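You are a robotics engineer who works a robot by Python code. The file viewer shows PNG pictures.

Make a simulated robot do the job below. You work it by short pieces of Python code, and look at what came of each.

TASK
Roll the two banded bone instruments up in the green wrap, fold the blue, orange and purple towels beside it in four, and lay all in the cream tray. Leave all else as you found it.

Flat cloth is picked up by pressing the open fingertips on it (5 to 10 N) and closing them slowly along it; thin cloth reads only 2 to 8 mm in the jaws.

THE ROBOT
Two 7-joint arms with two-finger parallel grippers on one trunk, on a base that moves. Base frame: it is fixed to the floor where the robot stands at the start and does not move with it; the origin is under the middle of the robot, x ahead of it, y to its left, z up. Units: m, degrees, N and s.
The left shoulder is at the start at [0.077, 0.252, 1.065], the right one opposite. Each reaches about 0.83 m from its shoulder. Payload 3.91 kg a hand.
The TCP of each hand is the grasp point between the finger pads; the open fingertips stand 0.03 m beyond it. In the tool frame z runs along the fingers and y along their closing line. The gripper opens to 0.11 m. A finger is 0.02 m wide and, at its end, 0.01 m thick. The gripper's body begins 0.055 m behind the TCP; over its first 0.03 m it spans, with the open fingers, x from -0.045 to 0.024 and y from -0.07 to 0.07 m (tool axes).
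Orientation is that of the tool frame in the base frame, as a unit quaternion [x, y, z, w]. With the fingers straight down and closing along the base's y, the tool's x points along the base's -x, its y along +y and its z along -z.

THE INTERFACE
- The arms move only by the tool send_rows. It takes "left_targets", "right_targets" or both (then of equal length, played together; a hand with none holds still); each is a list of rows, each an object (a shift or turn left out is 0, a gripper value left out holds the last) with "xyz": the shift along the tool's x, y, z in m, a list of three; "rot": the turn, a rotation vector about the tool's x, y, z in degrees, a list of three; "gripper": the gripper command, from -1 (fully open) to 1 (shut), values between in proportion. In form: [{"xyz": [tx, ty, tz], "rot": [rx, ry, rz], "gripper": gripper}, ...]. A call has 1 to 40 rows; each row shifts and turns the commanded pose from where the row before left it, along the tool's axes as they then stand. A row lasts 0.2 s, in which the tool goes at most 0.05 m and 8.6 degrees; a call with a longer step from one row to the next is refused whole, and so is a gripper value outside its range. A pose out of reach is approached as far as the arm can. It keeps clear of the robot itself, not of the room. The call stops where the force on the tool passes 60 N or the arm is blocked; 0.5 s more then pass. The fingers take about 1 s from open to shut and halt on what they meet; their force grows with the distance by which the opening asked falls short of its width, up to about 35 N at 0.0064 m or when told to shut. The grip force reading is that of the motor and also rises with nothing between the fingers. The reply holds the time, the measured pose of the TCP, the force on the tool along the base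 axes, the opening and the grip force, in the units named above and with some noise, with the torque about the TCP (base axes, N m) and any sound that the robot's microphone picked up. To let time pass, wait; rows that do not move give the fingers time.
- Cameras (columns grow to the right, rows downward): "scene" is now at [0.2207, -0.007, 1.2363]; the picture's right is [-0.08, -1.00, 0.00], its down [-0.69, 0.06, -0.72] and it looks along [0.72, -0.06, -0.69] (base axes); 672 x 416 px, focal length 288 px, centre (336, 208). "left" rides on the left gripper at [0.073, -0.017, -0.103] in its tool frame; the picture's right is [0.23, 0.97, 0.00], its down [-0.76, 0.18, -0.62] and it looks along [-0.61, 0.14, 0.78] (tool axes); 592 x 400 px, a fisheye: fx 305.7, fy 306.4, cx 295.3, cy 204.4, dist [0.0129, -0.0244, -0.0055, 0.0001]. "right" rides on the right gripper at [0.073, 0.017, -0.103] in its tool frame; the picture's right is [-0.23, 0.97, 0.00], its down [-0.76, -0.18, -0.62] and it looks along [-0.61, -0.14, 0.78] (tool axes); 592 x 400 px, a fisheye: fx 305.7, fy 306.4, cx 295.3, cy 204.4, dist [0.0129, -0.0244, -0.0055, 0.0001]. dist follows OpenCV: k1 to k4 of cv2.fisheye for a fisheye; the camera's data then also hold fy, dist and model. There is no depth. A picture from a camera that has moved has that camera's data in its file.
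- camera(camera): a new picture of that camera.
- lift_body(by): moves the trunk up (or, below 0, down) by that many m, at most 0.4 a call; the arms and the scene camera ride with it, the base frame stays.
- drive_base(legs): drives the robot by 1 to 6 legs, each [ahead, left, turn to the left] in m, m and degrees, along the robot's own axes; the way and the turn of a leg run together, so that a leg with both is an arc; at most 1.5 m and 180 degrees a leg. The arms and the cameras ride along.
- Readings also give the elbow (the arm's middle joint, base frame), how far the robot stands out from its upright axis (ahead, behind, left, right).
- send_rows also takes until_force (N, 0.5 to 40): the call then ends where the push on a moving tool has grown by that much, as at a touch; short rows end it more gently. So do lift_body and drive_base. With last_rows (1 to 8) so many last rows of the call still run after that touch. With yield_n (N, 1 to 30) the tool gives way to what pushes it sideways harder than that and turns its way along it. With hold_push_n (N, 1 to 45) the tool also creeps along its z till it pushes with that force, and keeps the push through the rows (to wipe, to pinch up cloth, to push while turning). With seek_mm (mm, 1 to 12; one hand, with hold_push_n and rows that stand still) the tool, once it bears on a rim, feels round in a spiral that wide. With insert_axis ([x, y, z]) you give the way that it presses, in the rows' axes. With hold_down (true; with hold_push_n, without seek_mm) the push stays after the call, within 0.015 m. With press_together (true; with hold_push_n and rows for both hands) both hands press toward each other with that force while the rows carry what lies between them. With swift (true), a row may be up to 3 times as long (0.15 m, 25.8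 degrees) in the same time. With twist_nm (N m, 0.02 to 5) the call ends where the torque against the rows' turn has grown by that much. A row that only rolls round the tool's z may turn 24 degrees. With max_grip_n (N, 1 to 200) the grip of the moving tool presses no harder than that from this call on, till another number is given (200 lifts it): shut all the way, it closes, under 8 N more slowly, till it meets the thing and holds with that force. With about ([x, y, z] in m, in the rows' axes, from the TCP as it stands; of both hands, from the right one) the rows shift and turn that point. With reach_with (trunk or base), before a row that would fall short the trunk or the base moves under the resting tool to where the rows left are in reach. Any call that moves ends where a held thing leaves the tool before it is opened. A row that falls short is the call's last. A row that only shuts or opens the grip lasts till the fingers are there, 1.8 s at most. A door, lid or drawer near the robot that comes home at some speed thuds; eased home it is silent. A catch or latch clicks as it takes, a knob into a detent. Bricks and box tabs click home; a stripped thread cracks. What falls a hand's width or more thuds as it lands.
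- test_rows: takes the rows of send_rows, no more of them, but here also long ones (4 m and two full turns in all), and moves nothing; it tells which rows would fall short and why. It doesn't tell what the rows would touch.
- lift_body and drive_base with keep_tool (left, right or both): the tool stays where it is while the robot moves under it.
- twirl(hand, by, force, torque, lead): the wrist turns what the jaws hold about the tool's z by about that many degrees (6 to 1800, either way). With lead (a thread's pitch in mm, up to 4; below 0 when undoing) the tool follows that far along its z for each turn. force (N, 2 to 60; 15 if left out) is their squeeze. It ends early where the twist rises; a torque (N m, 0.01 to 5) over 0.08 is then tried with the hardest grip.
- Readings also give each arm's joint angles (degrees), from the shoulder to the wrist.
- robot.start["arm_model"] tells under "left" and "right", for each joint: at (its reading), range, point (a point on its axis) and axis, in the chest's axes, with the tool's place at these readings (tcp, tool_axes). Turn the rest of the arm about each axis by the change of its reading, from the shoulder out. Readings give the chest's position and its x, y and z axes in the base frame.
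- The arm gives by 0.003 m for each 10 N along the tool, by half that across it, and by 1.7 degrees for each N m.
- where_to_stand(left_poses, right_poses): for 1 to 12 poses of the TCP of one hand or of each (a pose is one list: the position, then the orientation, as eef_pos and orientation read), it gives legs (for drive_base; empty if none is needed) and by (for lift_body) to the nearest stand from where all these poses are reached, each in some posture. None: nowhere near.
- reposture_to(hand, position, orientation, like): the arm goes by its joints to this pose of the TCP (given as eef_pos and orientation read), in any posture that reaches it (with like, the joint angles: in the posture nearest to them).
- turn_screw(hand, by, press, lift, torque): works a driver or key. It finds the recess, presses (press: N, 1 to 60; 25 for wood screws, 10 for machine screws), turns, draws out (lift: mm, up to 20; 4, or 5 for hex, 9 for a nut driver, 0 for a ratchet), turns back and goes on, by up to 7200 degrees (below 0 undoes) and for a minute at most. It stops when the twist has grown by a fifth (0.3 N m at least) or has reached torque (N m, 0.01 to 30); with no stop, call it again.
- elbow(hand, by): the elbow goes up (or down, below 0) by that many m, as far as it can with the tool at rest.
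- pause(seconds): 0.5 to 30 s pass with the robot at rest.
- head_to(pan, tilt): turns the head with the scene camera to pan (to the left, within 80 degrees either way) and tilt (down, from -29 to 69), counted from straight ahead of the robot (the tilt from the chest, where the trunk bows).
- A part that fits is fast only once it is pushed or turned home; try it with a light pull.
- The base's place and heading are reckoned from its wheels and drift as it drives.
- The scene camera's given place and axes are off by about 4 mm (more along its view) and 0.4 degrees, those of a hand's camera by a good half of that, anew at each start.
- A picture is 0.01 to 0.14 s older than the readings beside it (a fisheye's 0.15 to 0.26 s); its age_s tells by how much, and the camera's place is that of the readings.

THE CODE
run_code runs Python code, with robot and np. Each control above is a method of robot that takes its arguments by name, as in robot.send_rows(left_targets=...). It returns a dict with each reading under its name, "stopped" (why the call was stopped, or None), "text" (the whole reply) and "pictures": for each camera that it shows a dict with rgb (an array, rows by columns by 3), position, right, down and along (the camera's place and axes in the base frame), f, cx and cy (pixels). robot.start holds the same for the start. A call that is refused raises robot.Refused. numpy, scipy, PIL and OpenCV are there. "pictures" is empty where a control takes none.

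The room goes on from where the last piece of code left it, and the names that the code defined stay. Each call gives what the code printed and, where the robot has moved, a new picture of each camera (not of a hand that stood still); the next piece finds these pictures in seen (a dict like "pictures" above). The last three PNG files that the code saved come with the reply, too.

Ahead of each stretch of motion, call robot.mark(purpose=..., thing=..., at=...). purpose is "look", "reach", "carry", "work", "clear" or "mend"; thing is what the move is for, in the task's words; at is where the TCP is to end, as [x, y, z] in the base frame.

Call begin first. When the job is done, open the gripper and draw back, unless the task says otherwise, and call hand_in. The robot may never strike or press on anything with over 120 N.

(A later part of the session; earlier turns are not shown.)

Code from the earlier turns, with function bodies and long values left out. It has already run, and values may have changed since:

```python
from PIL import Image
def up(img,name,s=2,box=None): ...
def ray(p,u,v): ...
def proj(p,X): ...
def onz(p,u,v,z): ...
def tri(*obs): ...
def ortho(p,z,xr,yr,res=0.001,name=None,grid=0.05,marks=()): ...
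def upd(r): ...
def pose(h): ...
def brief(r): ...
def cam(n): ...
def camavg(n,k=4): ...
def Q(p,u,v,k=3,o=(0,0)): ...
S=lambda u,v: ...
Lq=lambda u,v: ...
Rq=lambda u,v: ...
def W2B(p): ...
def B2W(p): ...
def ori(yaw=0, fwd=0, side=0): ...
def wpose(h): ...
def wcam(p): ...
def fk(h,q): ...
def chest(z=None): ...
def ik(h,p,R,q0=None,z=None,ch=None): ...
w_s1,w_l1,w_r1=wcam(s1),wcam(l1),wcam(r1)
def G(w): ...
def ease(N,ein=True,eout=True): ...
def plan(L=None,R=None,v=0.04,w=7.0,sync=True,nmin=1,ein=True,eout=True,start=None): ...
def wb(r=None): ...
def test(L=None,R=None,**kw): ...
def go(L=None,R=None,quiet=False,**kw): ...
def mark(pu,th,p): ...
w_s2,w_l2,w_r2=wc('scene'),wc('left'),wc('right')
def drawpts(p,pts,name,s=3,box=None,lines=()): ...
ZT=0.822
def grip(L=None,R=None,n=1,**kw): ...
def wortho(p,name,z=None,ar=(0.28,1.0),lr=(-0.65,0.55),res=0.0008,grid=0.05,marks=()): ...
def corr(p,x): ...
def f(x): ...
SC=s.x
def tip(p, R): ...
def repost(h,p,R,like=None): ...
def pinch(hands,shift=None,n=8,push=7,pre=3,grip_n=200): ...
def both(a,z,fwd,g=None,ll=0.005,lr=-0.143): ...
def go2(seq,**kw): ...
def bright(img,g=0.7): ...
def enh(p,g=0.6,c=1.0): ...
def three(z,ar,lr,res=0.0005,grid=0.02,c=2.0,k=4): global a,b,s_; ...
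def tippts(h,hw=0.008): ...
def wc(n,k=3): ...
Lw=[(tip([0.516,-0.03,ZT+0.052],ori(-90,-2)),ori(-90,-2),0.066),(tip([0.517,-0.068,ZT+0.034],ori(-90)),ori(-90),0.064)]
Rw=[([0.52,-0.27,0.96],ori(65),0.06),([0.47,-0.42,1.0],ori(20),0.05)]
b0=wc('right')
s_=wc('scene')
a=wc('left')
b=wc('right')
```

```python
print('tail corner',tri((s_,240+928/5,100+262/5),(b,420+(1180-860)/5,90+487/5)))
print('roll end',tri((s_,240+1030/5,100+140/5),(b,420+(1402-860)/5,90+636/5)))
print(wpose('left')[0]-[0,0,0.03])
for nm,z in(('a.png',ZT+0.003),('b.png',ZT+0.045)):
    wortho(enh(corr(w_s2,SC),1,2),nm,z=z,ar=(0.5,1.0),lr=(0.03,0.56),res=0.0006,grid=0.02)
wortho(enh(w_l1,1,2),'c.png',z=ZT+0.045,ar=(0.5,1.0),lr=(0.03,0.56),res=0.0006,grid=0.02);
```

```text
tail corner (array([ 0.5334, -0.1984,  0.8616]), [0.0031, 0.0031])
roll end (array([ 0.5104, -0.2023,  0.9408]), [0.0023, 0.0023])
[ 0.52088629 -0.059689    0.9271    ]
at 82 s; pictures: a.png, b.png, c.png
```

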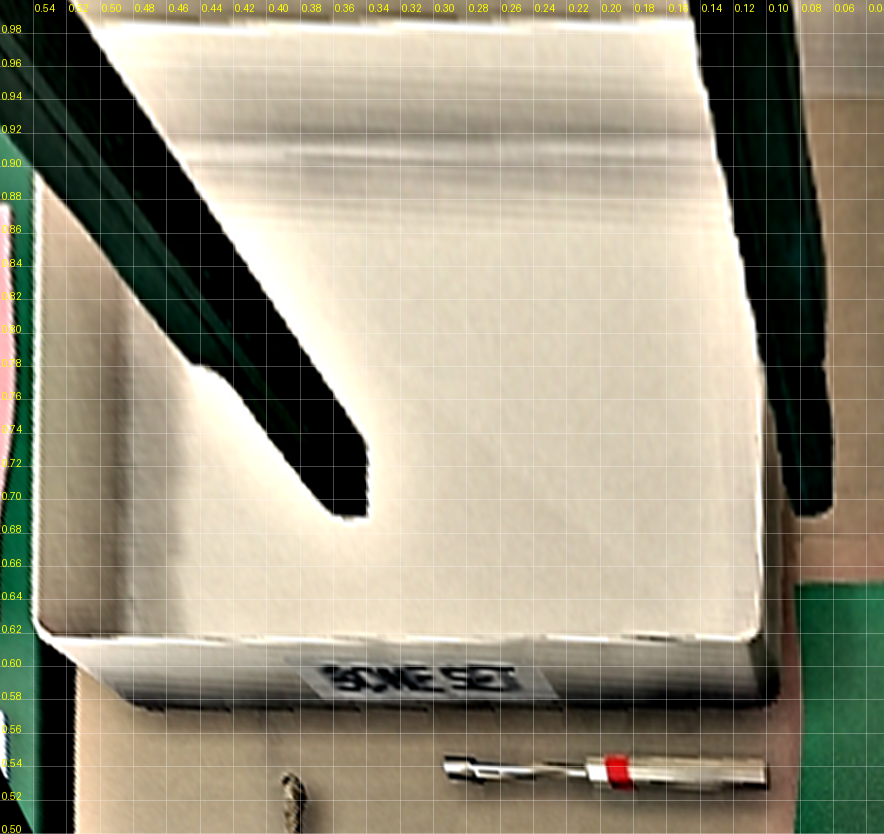

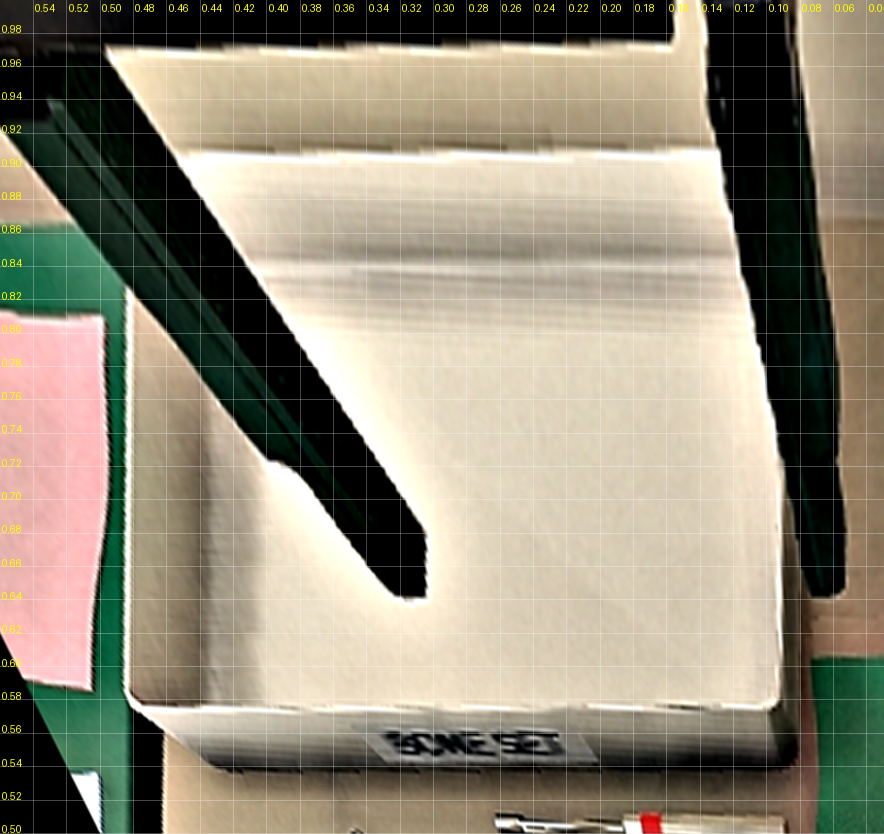

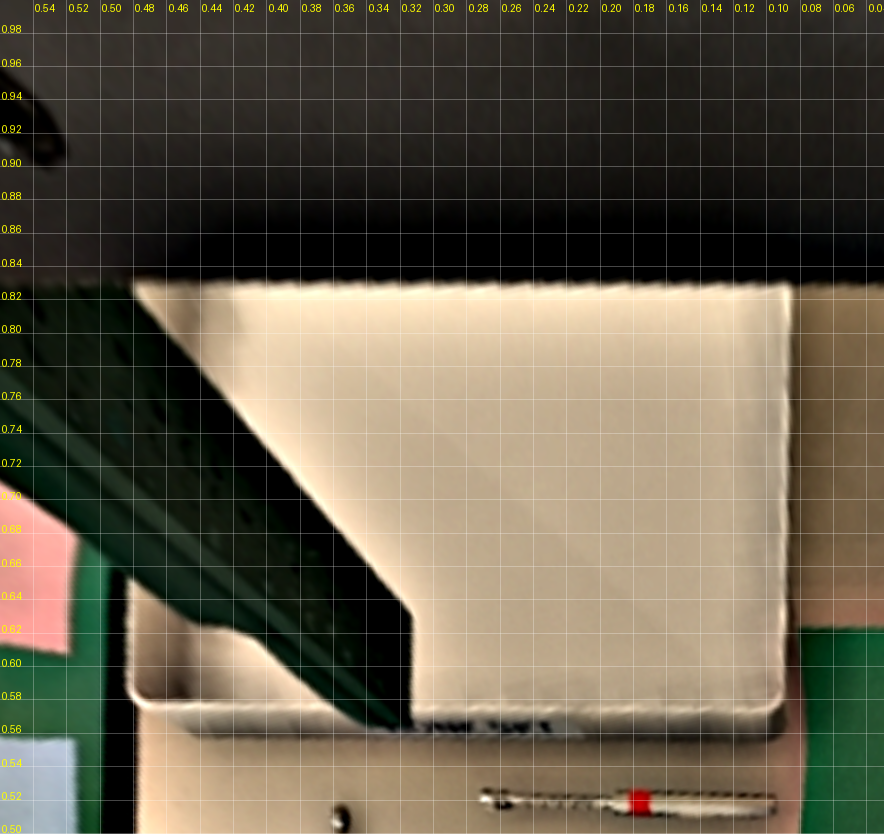

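```python
w_blueR=b
mark('carry','roll in the green wrap to the cream tray',[0.741,0.115,0.985])
wp=[([0.56,-0.01,0.985],ori(-60)),([0.651,0.115,0.985],ori(0))]
test(L=wp); go(L=wp,v=0.025,w=6,quiet=True)
r=upd(robot.drive_base(legs=[[0.09,0,0]])); wb(); print(r['robot x, y, heading'])
s_=wc('scene');a=wc('left');b=wc('right')
wortho(enh(s_,1,1.5),'a.png',z=ZT+0.045,ar=(0.5,1.0),lr=(-0.1,0.56),res=0.0006,grid=0.02)
wortho(enh(a,1,1.5),'b.png',z=ZT+0.045,ar=(0.5,1.0),lr=(-0.1,0.56),res=0.0006,grid=0.02);
```

```text
16 rows: every row is in reach
t=89.9 stop=None
 left: p=[0.738, 0.1105, 0.9862] z=[0.0, 0.01, -1.0] y=[0.01, 1.0, 0.01] F=[0.2, -0.1, -2.2] open=0.0175 ff=24.6 q=[126, 13, -85, 54, 91, -99, 42]
 right: p=[0.5556, -0.4221, 1.0002] z=[-0.0, 0.0, -1.0] y=[-0.34, 0.94, 0.0] F=[-0.4, -0.2, 0.1] open=0.0509 ff=0.0 q=[128, 71, -82, 104, 96, -104, 13]
[0.3509, -0.2905, 7.8]
at 90 s; pictures: scene, right, left, a.png, b.png
```

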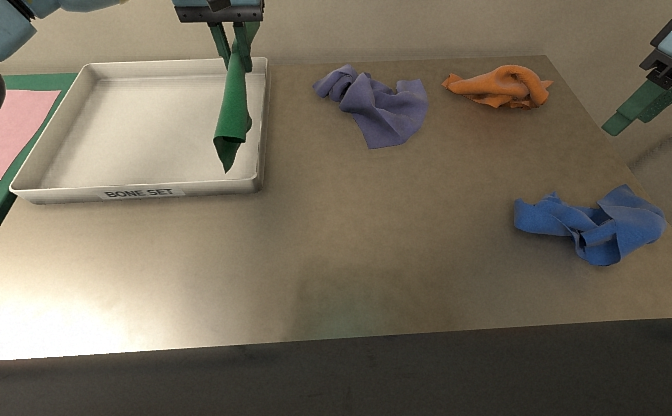

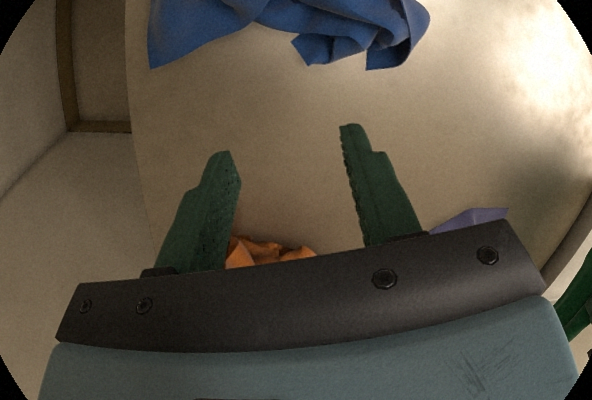

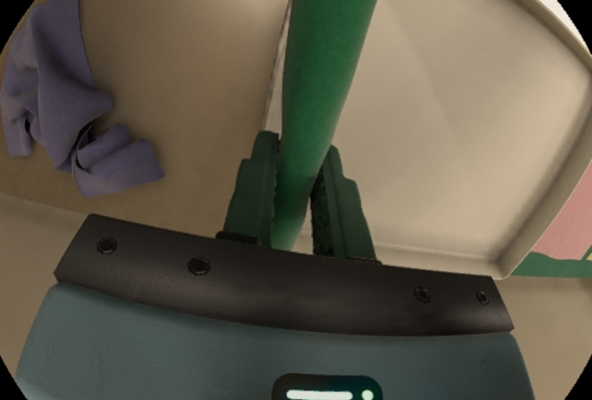

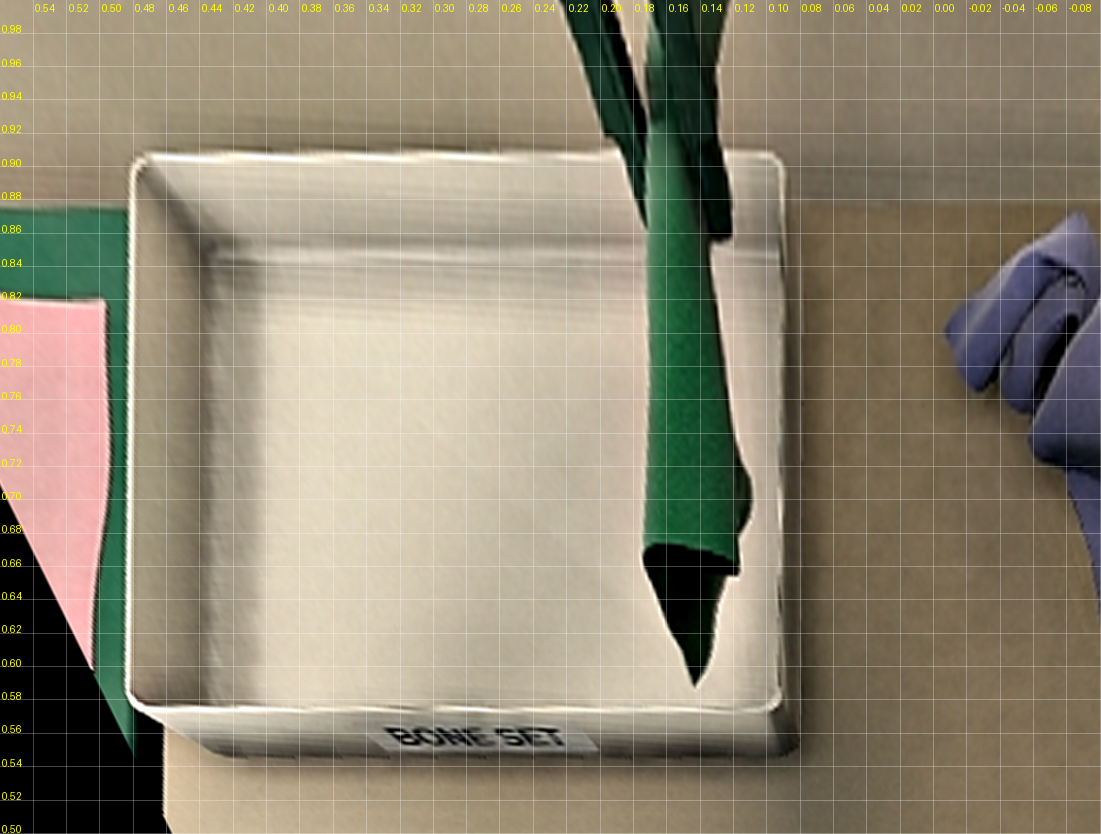

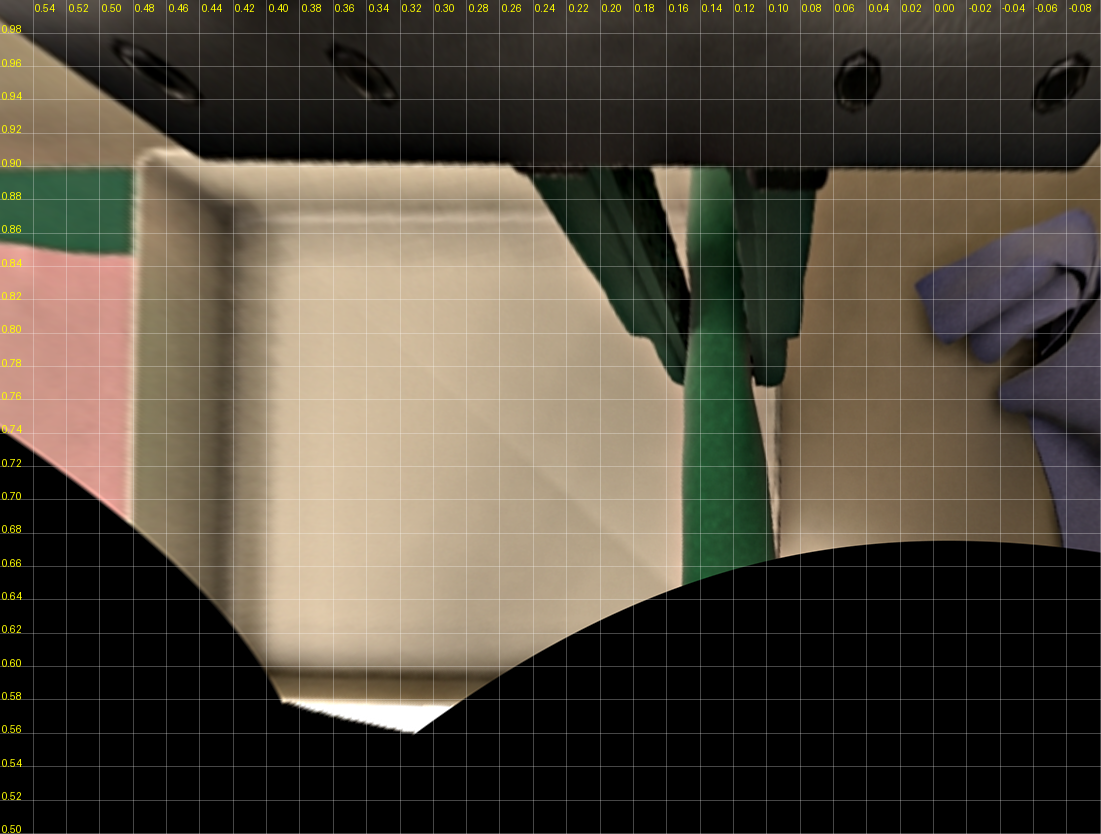

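```python
print(s_['position'])
def ona(p,u,v,a_):
    o,d=ray(p,u,v); return o+d*(a_-o[0])/d[0]
for u,v in[(214,138),(230,137),(245,142),(226,173)]: print(ona(s_,u,v,0.59).round(3))
up(bright(s_['rgb']),'a.png',6,(160,0,320,200)); up(bright(b['rgb']),'b.png',5,(470,200,592,400))
```

```text
[ 0.28533587 -0.01693756  1.25232848]
[0.59  0.134 0.946]
[0.59  0.111 0.947]
[0.59  0.093 0.935]
[0.59  0.143 0.865]
at 90 s; pictures: a.png, b.png
```

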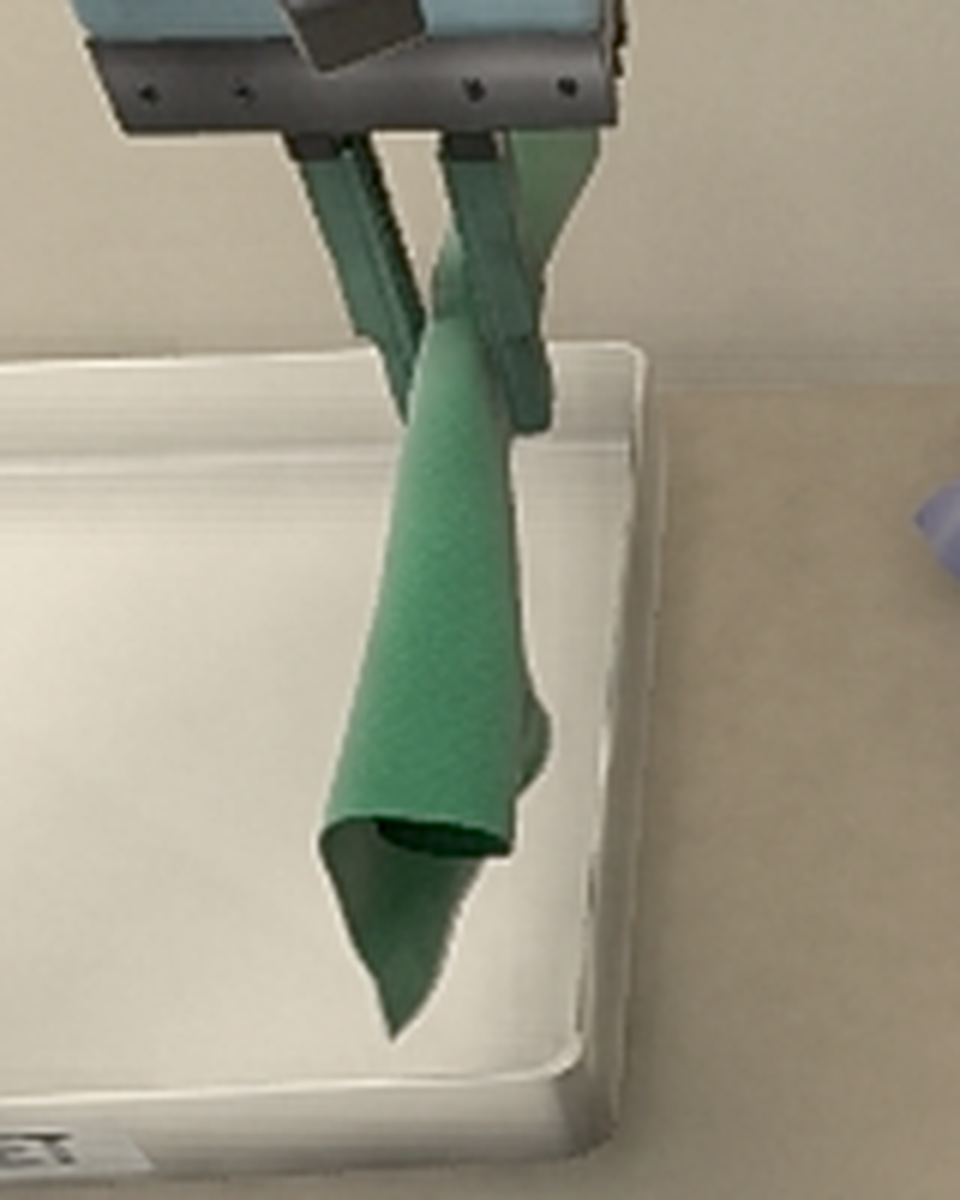

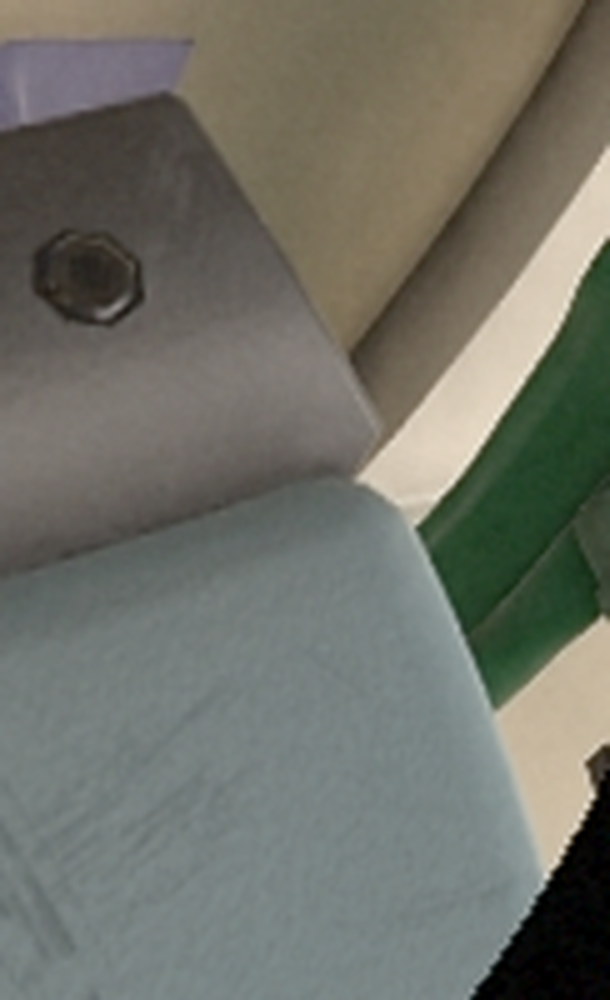

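```python
R_=ori(0)
mark('carry','roll in the green wrap into the cream tray',tip([0.742,0.163,ZT+0.009],R_))
go(L=[(tip([0.743,0.115,ZT+0.10],R_),R_),(tip([0.743,0.124,ZT+0.07],R_),R_),(tip([0.742,0.146,ZT+0.038],R_),R_),(tip([0.742,0.162,ZT+0.018],R_),R_)],v=0.012,until_force=8)
s_=wc('scene');a=wc('left')
up(bright(s_['rgb']),'a.png',6,(130,30,320,220))
```

```text
t=96.9 stop=None
 left: p=[0.7417, 0.1622, 0.8694] z=[-0.0, -0.0, -1.0] y=[-0.0, 1.0, -0.0] F=[0.1, 0.2, -1.9] open=0.0175 ff=24.8 q=[116, 20, -88, 59, 86, -88, 40]
 right: p=[0.5547, -0.4223, 1.0003] z=[-0.0, 0.0, -1.0] y=[-0.34, 0.94, 0.0] F=[-0.4, -0.1, 0.0] open=0.0509 ff=0.0 q=[128, 71, -82, 104, 96, -104, 13]
 left joints allow a turn about the tool's z of: [210.0, -130.0]
at 100 s; pictures: scene, left, a.png
```

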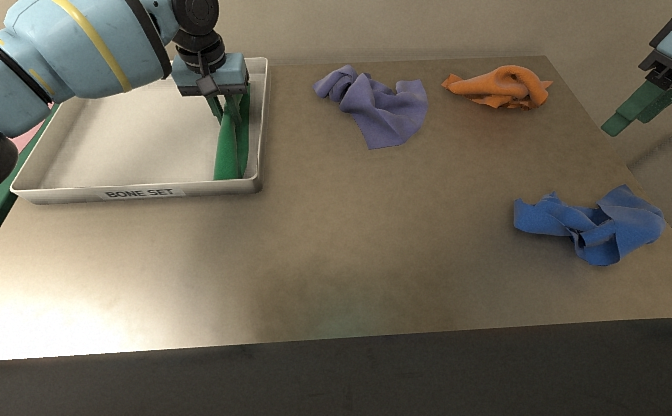

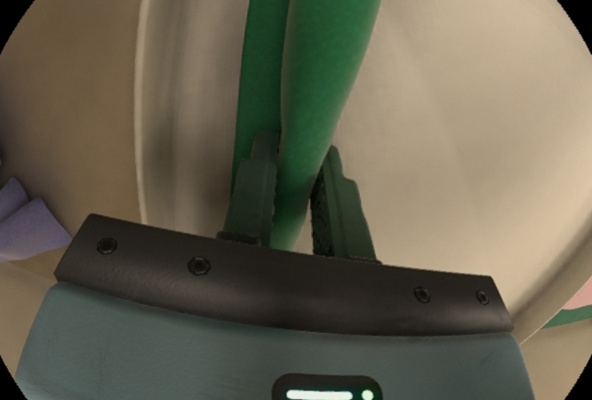

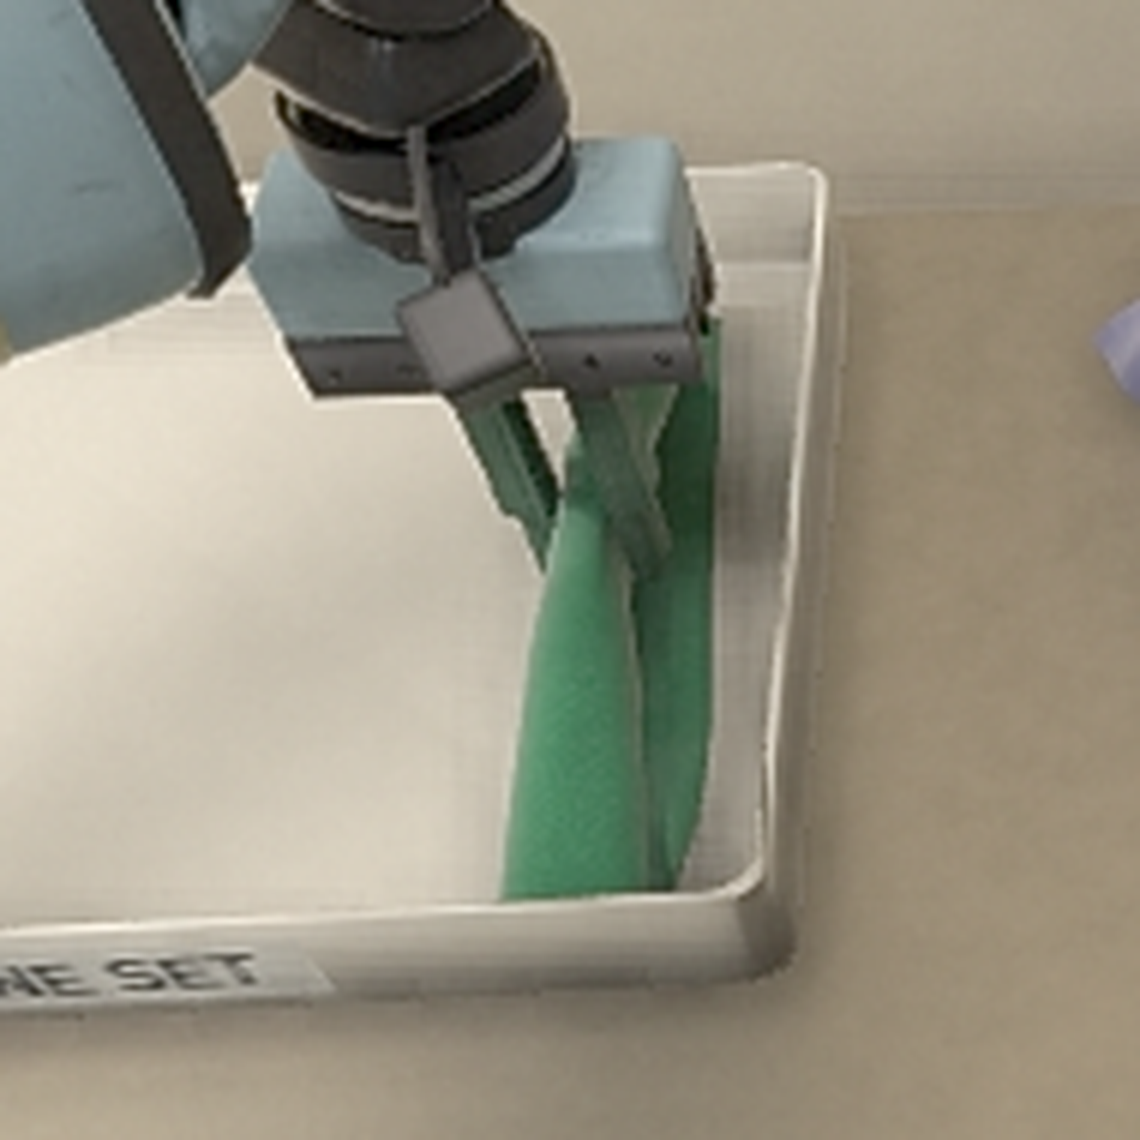

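```python
R_=ori(0,0,20)
mark('work','roll the green wrap onto its end',tip([0.742,0.163,ZT+0.012],R_))
r=go(L=[(tip([0.742,0.163,ZT+0.0165],R_),R_),(tip([0.742,0.162,ZT+0.008],R_),R_)],v=0.004,w=5,until_force=4,eout=False)
```

```text
t=102.6 stop=stopped in row 8 (left hand): the force on the tool changed by as much as was asked; the commanded pose now lies on the row's line, as far along as the tool got
 left: p=[0.7415, 0.152, 0.8635] z=[0.0, 0.34, -0.94] y=[0.0, 0.94, 0.34] F=[0.1, 0.3, -0.8] open=0.0175 ff=24.7 q=[118, 9, -96, 51, 77, -97, 42]
 right: p=[0.5544, -0.4224, 1.0004] z=[-0.0, 0.0, -1.0] y=[-0.34, 0.94, 0.0] F=[-0.3, -0.2, 0.0] open=0.0509 ff=0.1 q=[128, 71, -82, 104, 96, -104, 13]
 left joints allow a turn about the tool's z of: [210.0, -130.0] | stopped in row 8 (left hand): the force on the tool changed by as much as was asked; the commanded pose now lies on the row's line, as far along as the tool got
at 103 s; pictures: scene, left
```

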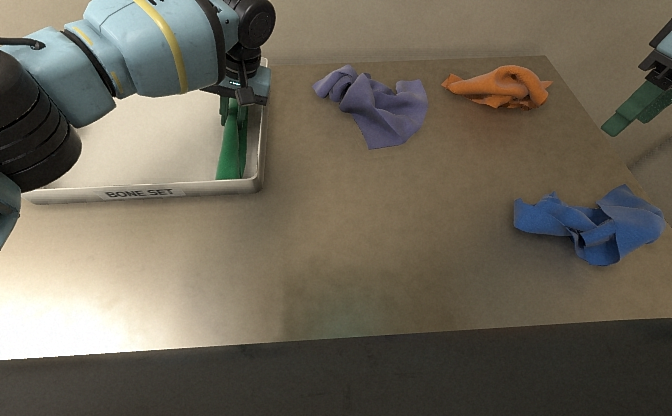

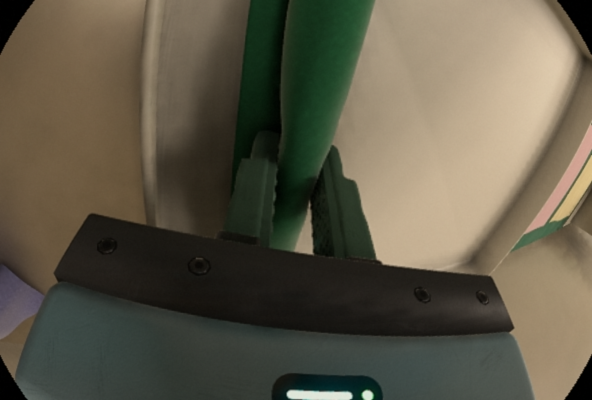

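```python
p0,R_=wpose('left')
mark('clear','roll in the green wrap',[0.62,0.10,1.0])
go(L=[(p0+[0,-0.003,0.005],R_,0.038)],nmin=4,quiet=True)
go(L=[(p0+[0,-0.012,0.04],R_),([0.735,0.135,0.96],ori(0,3,10))],v=0.025)
s_=wc('scene');a=wc('left')
up(bright(s_['rgb']),'a.png',6,(130,30,320,220)); up(bright(a['rgb']),'b.png',3,(100,0,520,270))
```

```text
t=105.4 stop=None
 left: p=[0.7346, 0.1351, 0.9606] z=[0.05, 0.17, -0.98] y=[0.0, 0.98, 0.17] F=[0.2, 0.3, -0.1] open=0.0379 ff=0.1 q=[125, 15, -88, 60, 83, -100, 45]
 right: p=[0.5545, -0.4223, 1.0005] z=[-0.0, 0.0, -1.0] y=[-0.34, 0.94, 0.0] F=[0.0, 0.0, 0.1] open=0.0509 ff=0.0 q=[128, 71, -82, 104, 96, -104, 13]
 left joints allow a turn about the tool's z of: [210.0, -130.0]
at 105 s; pictures: scene, left, a.png, b.png
```

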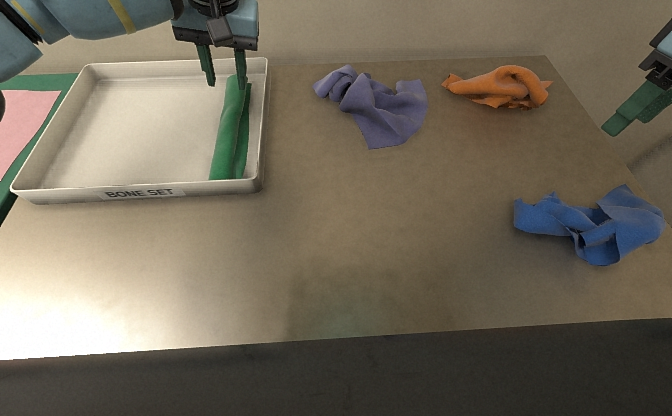

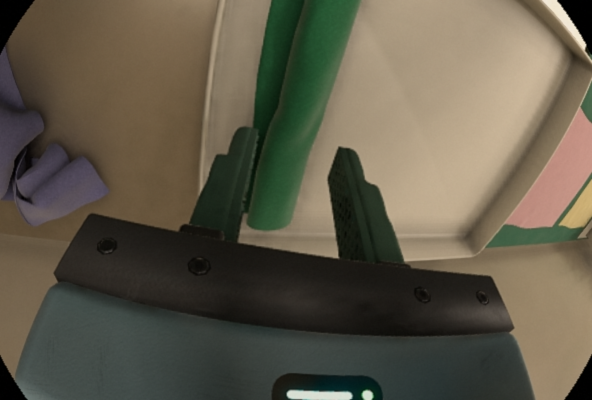

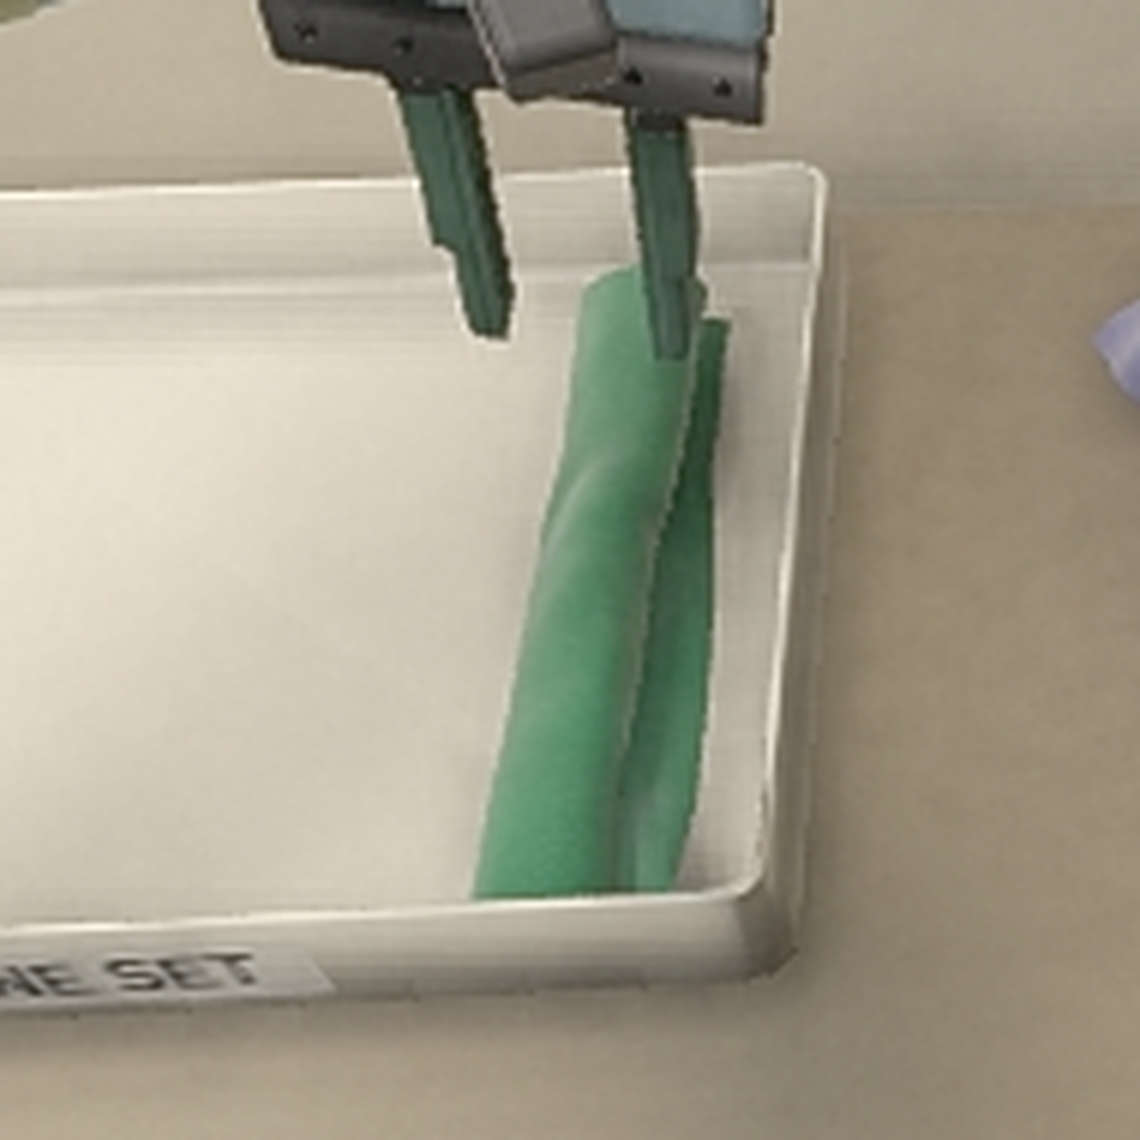

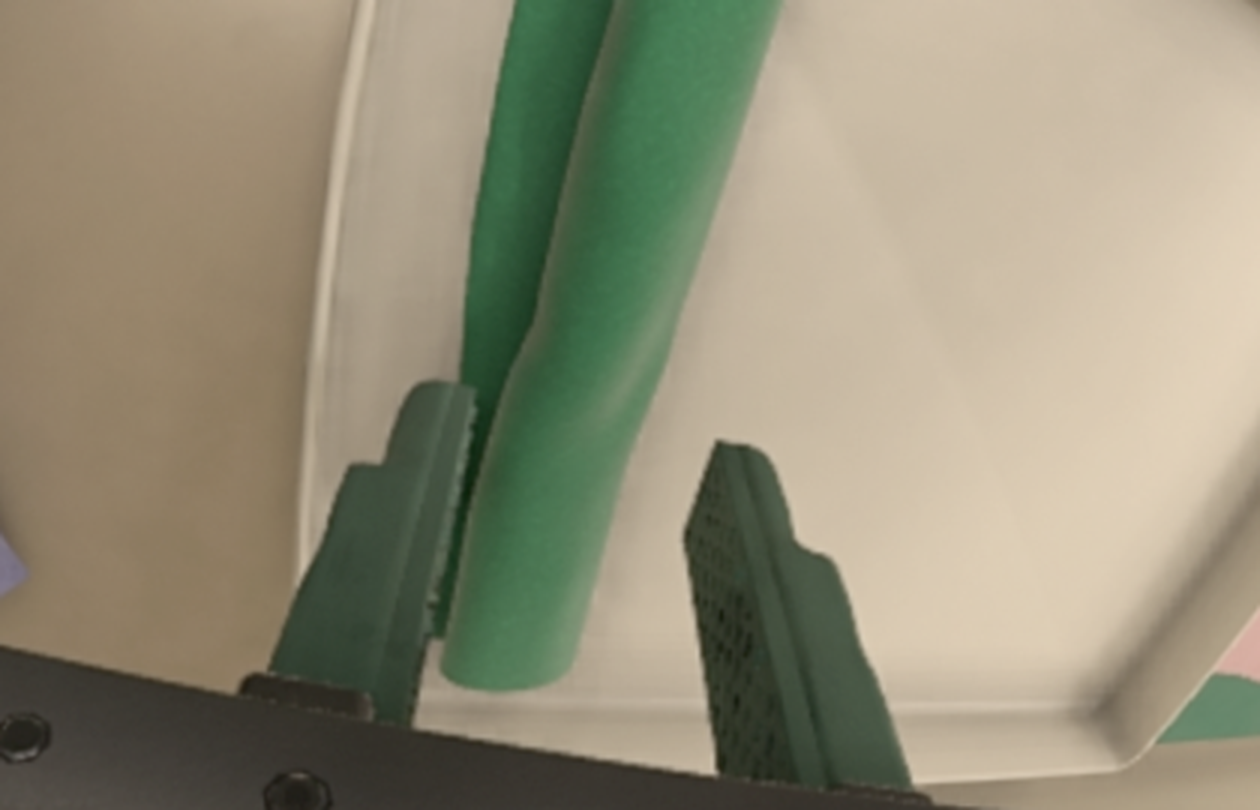

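```python
kw=dict(ar=(0.55,0.95),lr=(0.06,0.3),res=0.0004,grid=0.02)
wortho(enh(s_,0.8,1.5),'a.png',z=ZT+0.018,**kw); wortho(enh(a,0.8,1.5),'b.png',z=ZT+0.018,**kw)
Image.fromarray(np.hstack([np.array(Image.open('a.png')),np.array(Image.open('b.png'))])).save('c.png')
import os; os.remove('a.png'); os.remove('b.png')
```

```text
at 105 s; pictures: c.png
```

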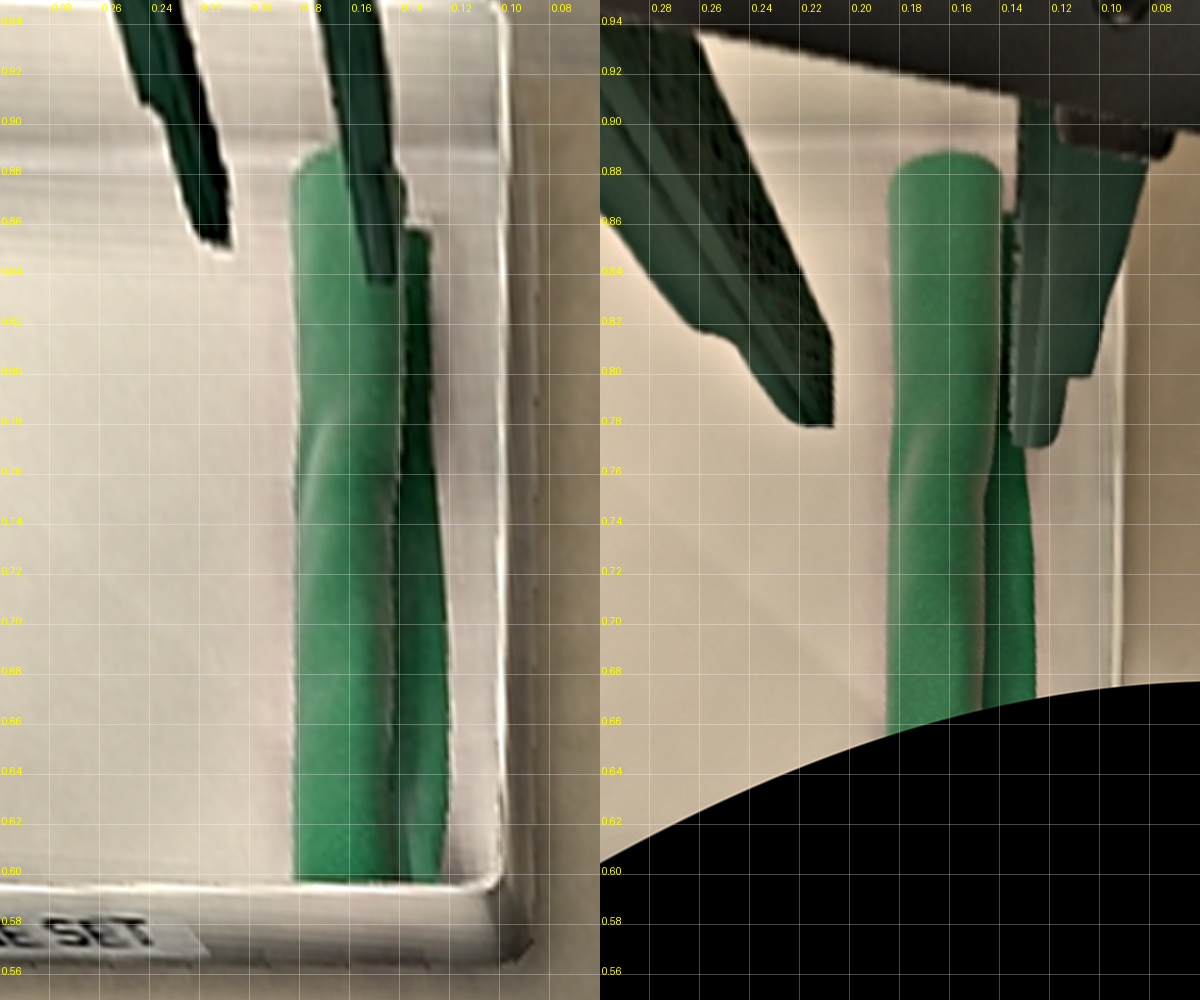

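```python
R_=ori(-90)
mark('reach','top of the green roll',tip([0.733,0.172,ZT+0.025],R_))
wp=[([0.734,0.16,0.945],ori(-50,0,4),0.06),(tip([0.733,0.172,ZT+0.05],R_),R_,0.075)]
go(L=wp,w=8,quiet=True)
r=go(L=[(tip([0.733,0.172,ZT+0.012],R_),R_)],v=0.005,until_force=3,ein=False,eout=False)
s_=wc('scene');a=wc('left')
up(bright(s_['rgb']),'a.png',6,(130,30,320,220))
```

```text
t=110.7 stop=stopped in row 8 (left hand): the force on the tool changed by as much as was asked; the commanded pose now lies on the row's line, as far along as the tool got
 left: p=[0.7337, 0.1718, 0.8752] z=[-0.01, 0.0, -1.0] y=[1.0, 0.0, -0.01] F=[0.2, 0.4, 1.6] open=0.0758 ff=0.6 q=[116, 23, -86, 62, 85, -90, -50]
 right: p=[0.5542, -0.4224, 1.0004] z=[-0.0, 0.0, -1.0] y=[-0.34, 0.94, 0.0] F=[0.0, -0.3, -0.2] open=0.0509 ff=0.0 q=[128, 71, -82, 104, 96, -104, 13]
 left joints allow a turn about the tool's z of: [120.0, -220.0] | stopped in row 8 (left hand): the force on the tool changed by as much as was asked; the commanded pose now lies on the row's line, as far along as the tool got
at 111 s; pictures: scene, left, a.png
```

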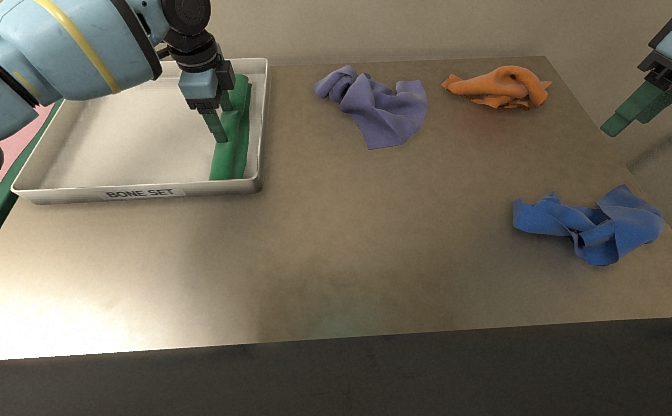

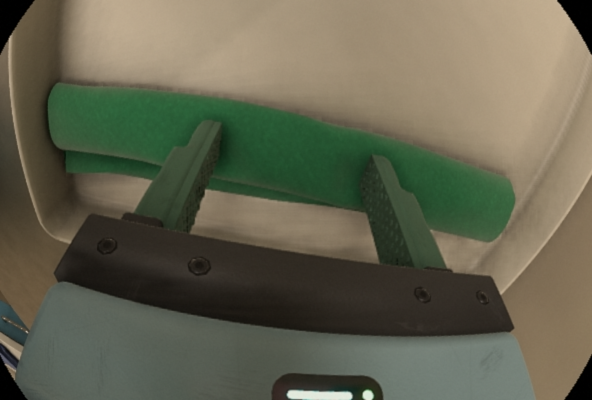

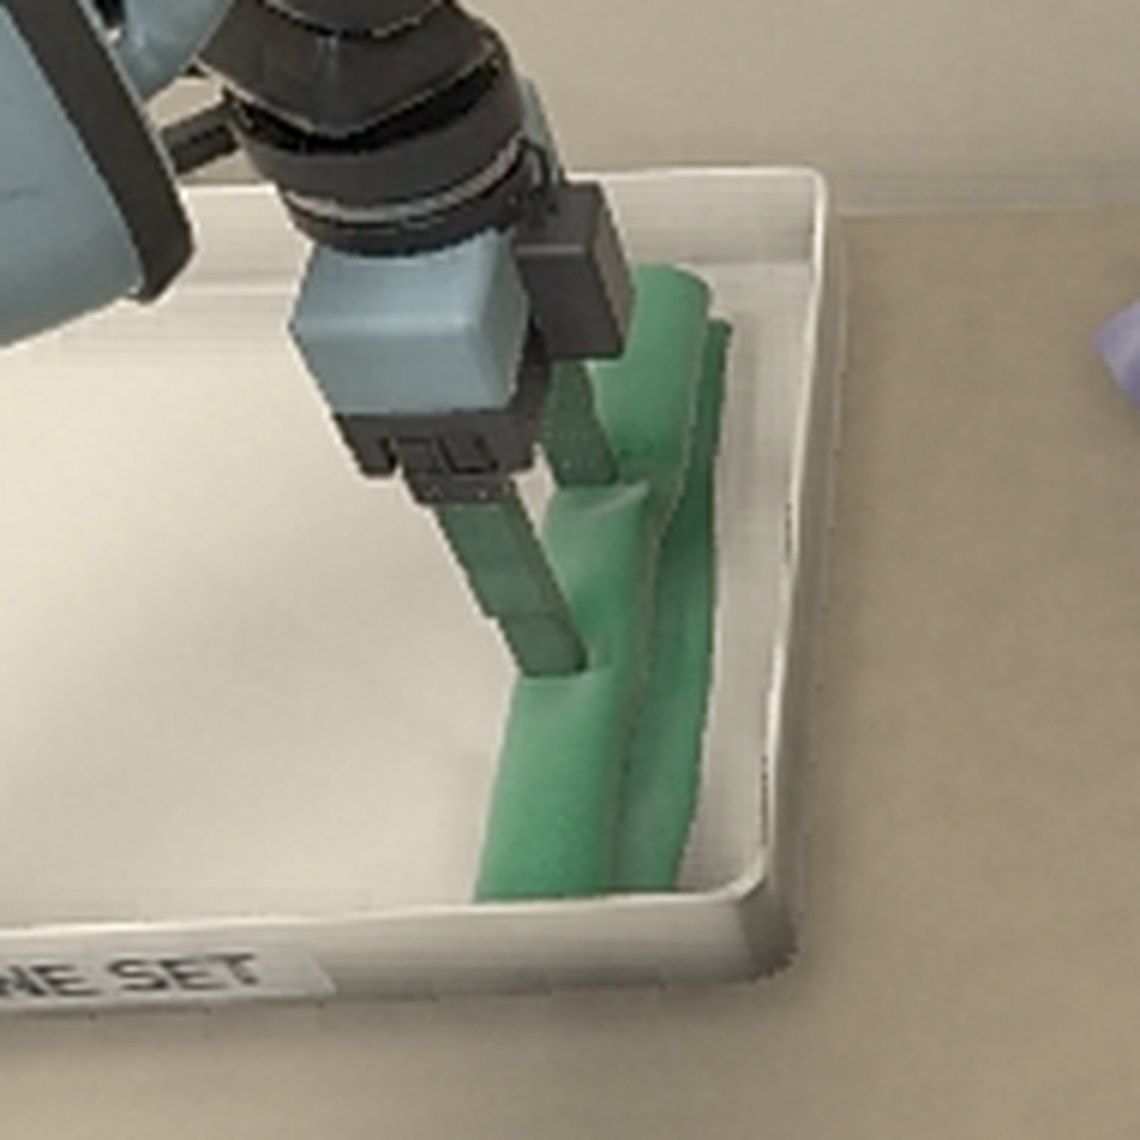

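```python
p0,R_=wpose('left')
mark('work','roll the green wrap onto its end',p0+[0,-0.045,0])
go(L=[(p0+[0.002,-0.045,0],ori(-90))],v=0.005,hold_push_n=2.5)
s_=wc('scene');a=wc('left')
up(bright(s_['rgb']),'a.png',6,(130,30,320,220)); up(bright(a['rgb']),'b.png',2.5,(0,0,592,290))
```

```text
t=113.9 stop=None
 left: p=[0.7347, 0.1274, 0.8745] z=[0.01, -0.01, -1.0] y=[1.0, -0.0, 0.01] F=[0.0, -0.1, 0.1] open=0.073 ff=0.1 q=[115, 17, -86, 60, 84, -90, -47]
 right: p=[0.5545, -0.4223, 1.0005] z=[-0.0, 0.0, -1.0] y=[-0.34, 0.94, 0.0] F=[0.1, -0.1, 0.0] open=0.0509 ff=0.1 q=[128, 71, -82, 104, 96, -104, 13]
 left joints allow a turn about the tool's z of: [120.0, -220.0]
at 114 s; pictures: scene, left, a.png, b.png
```

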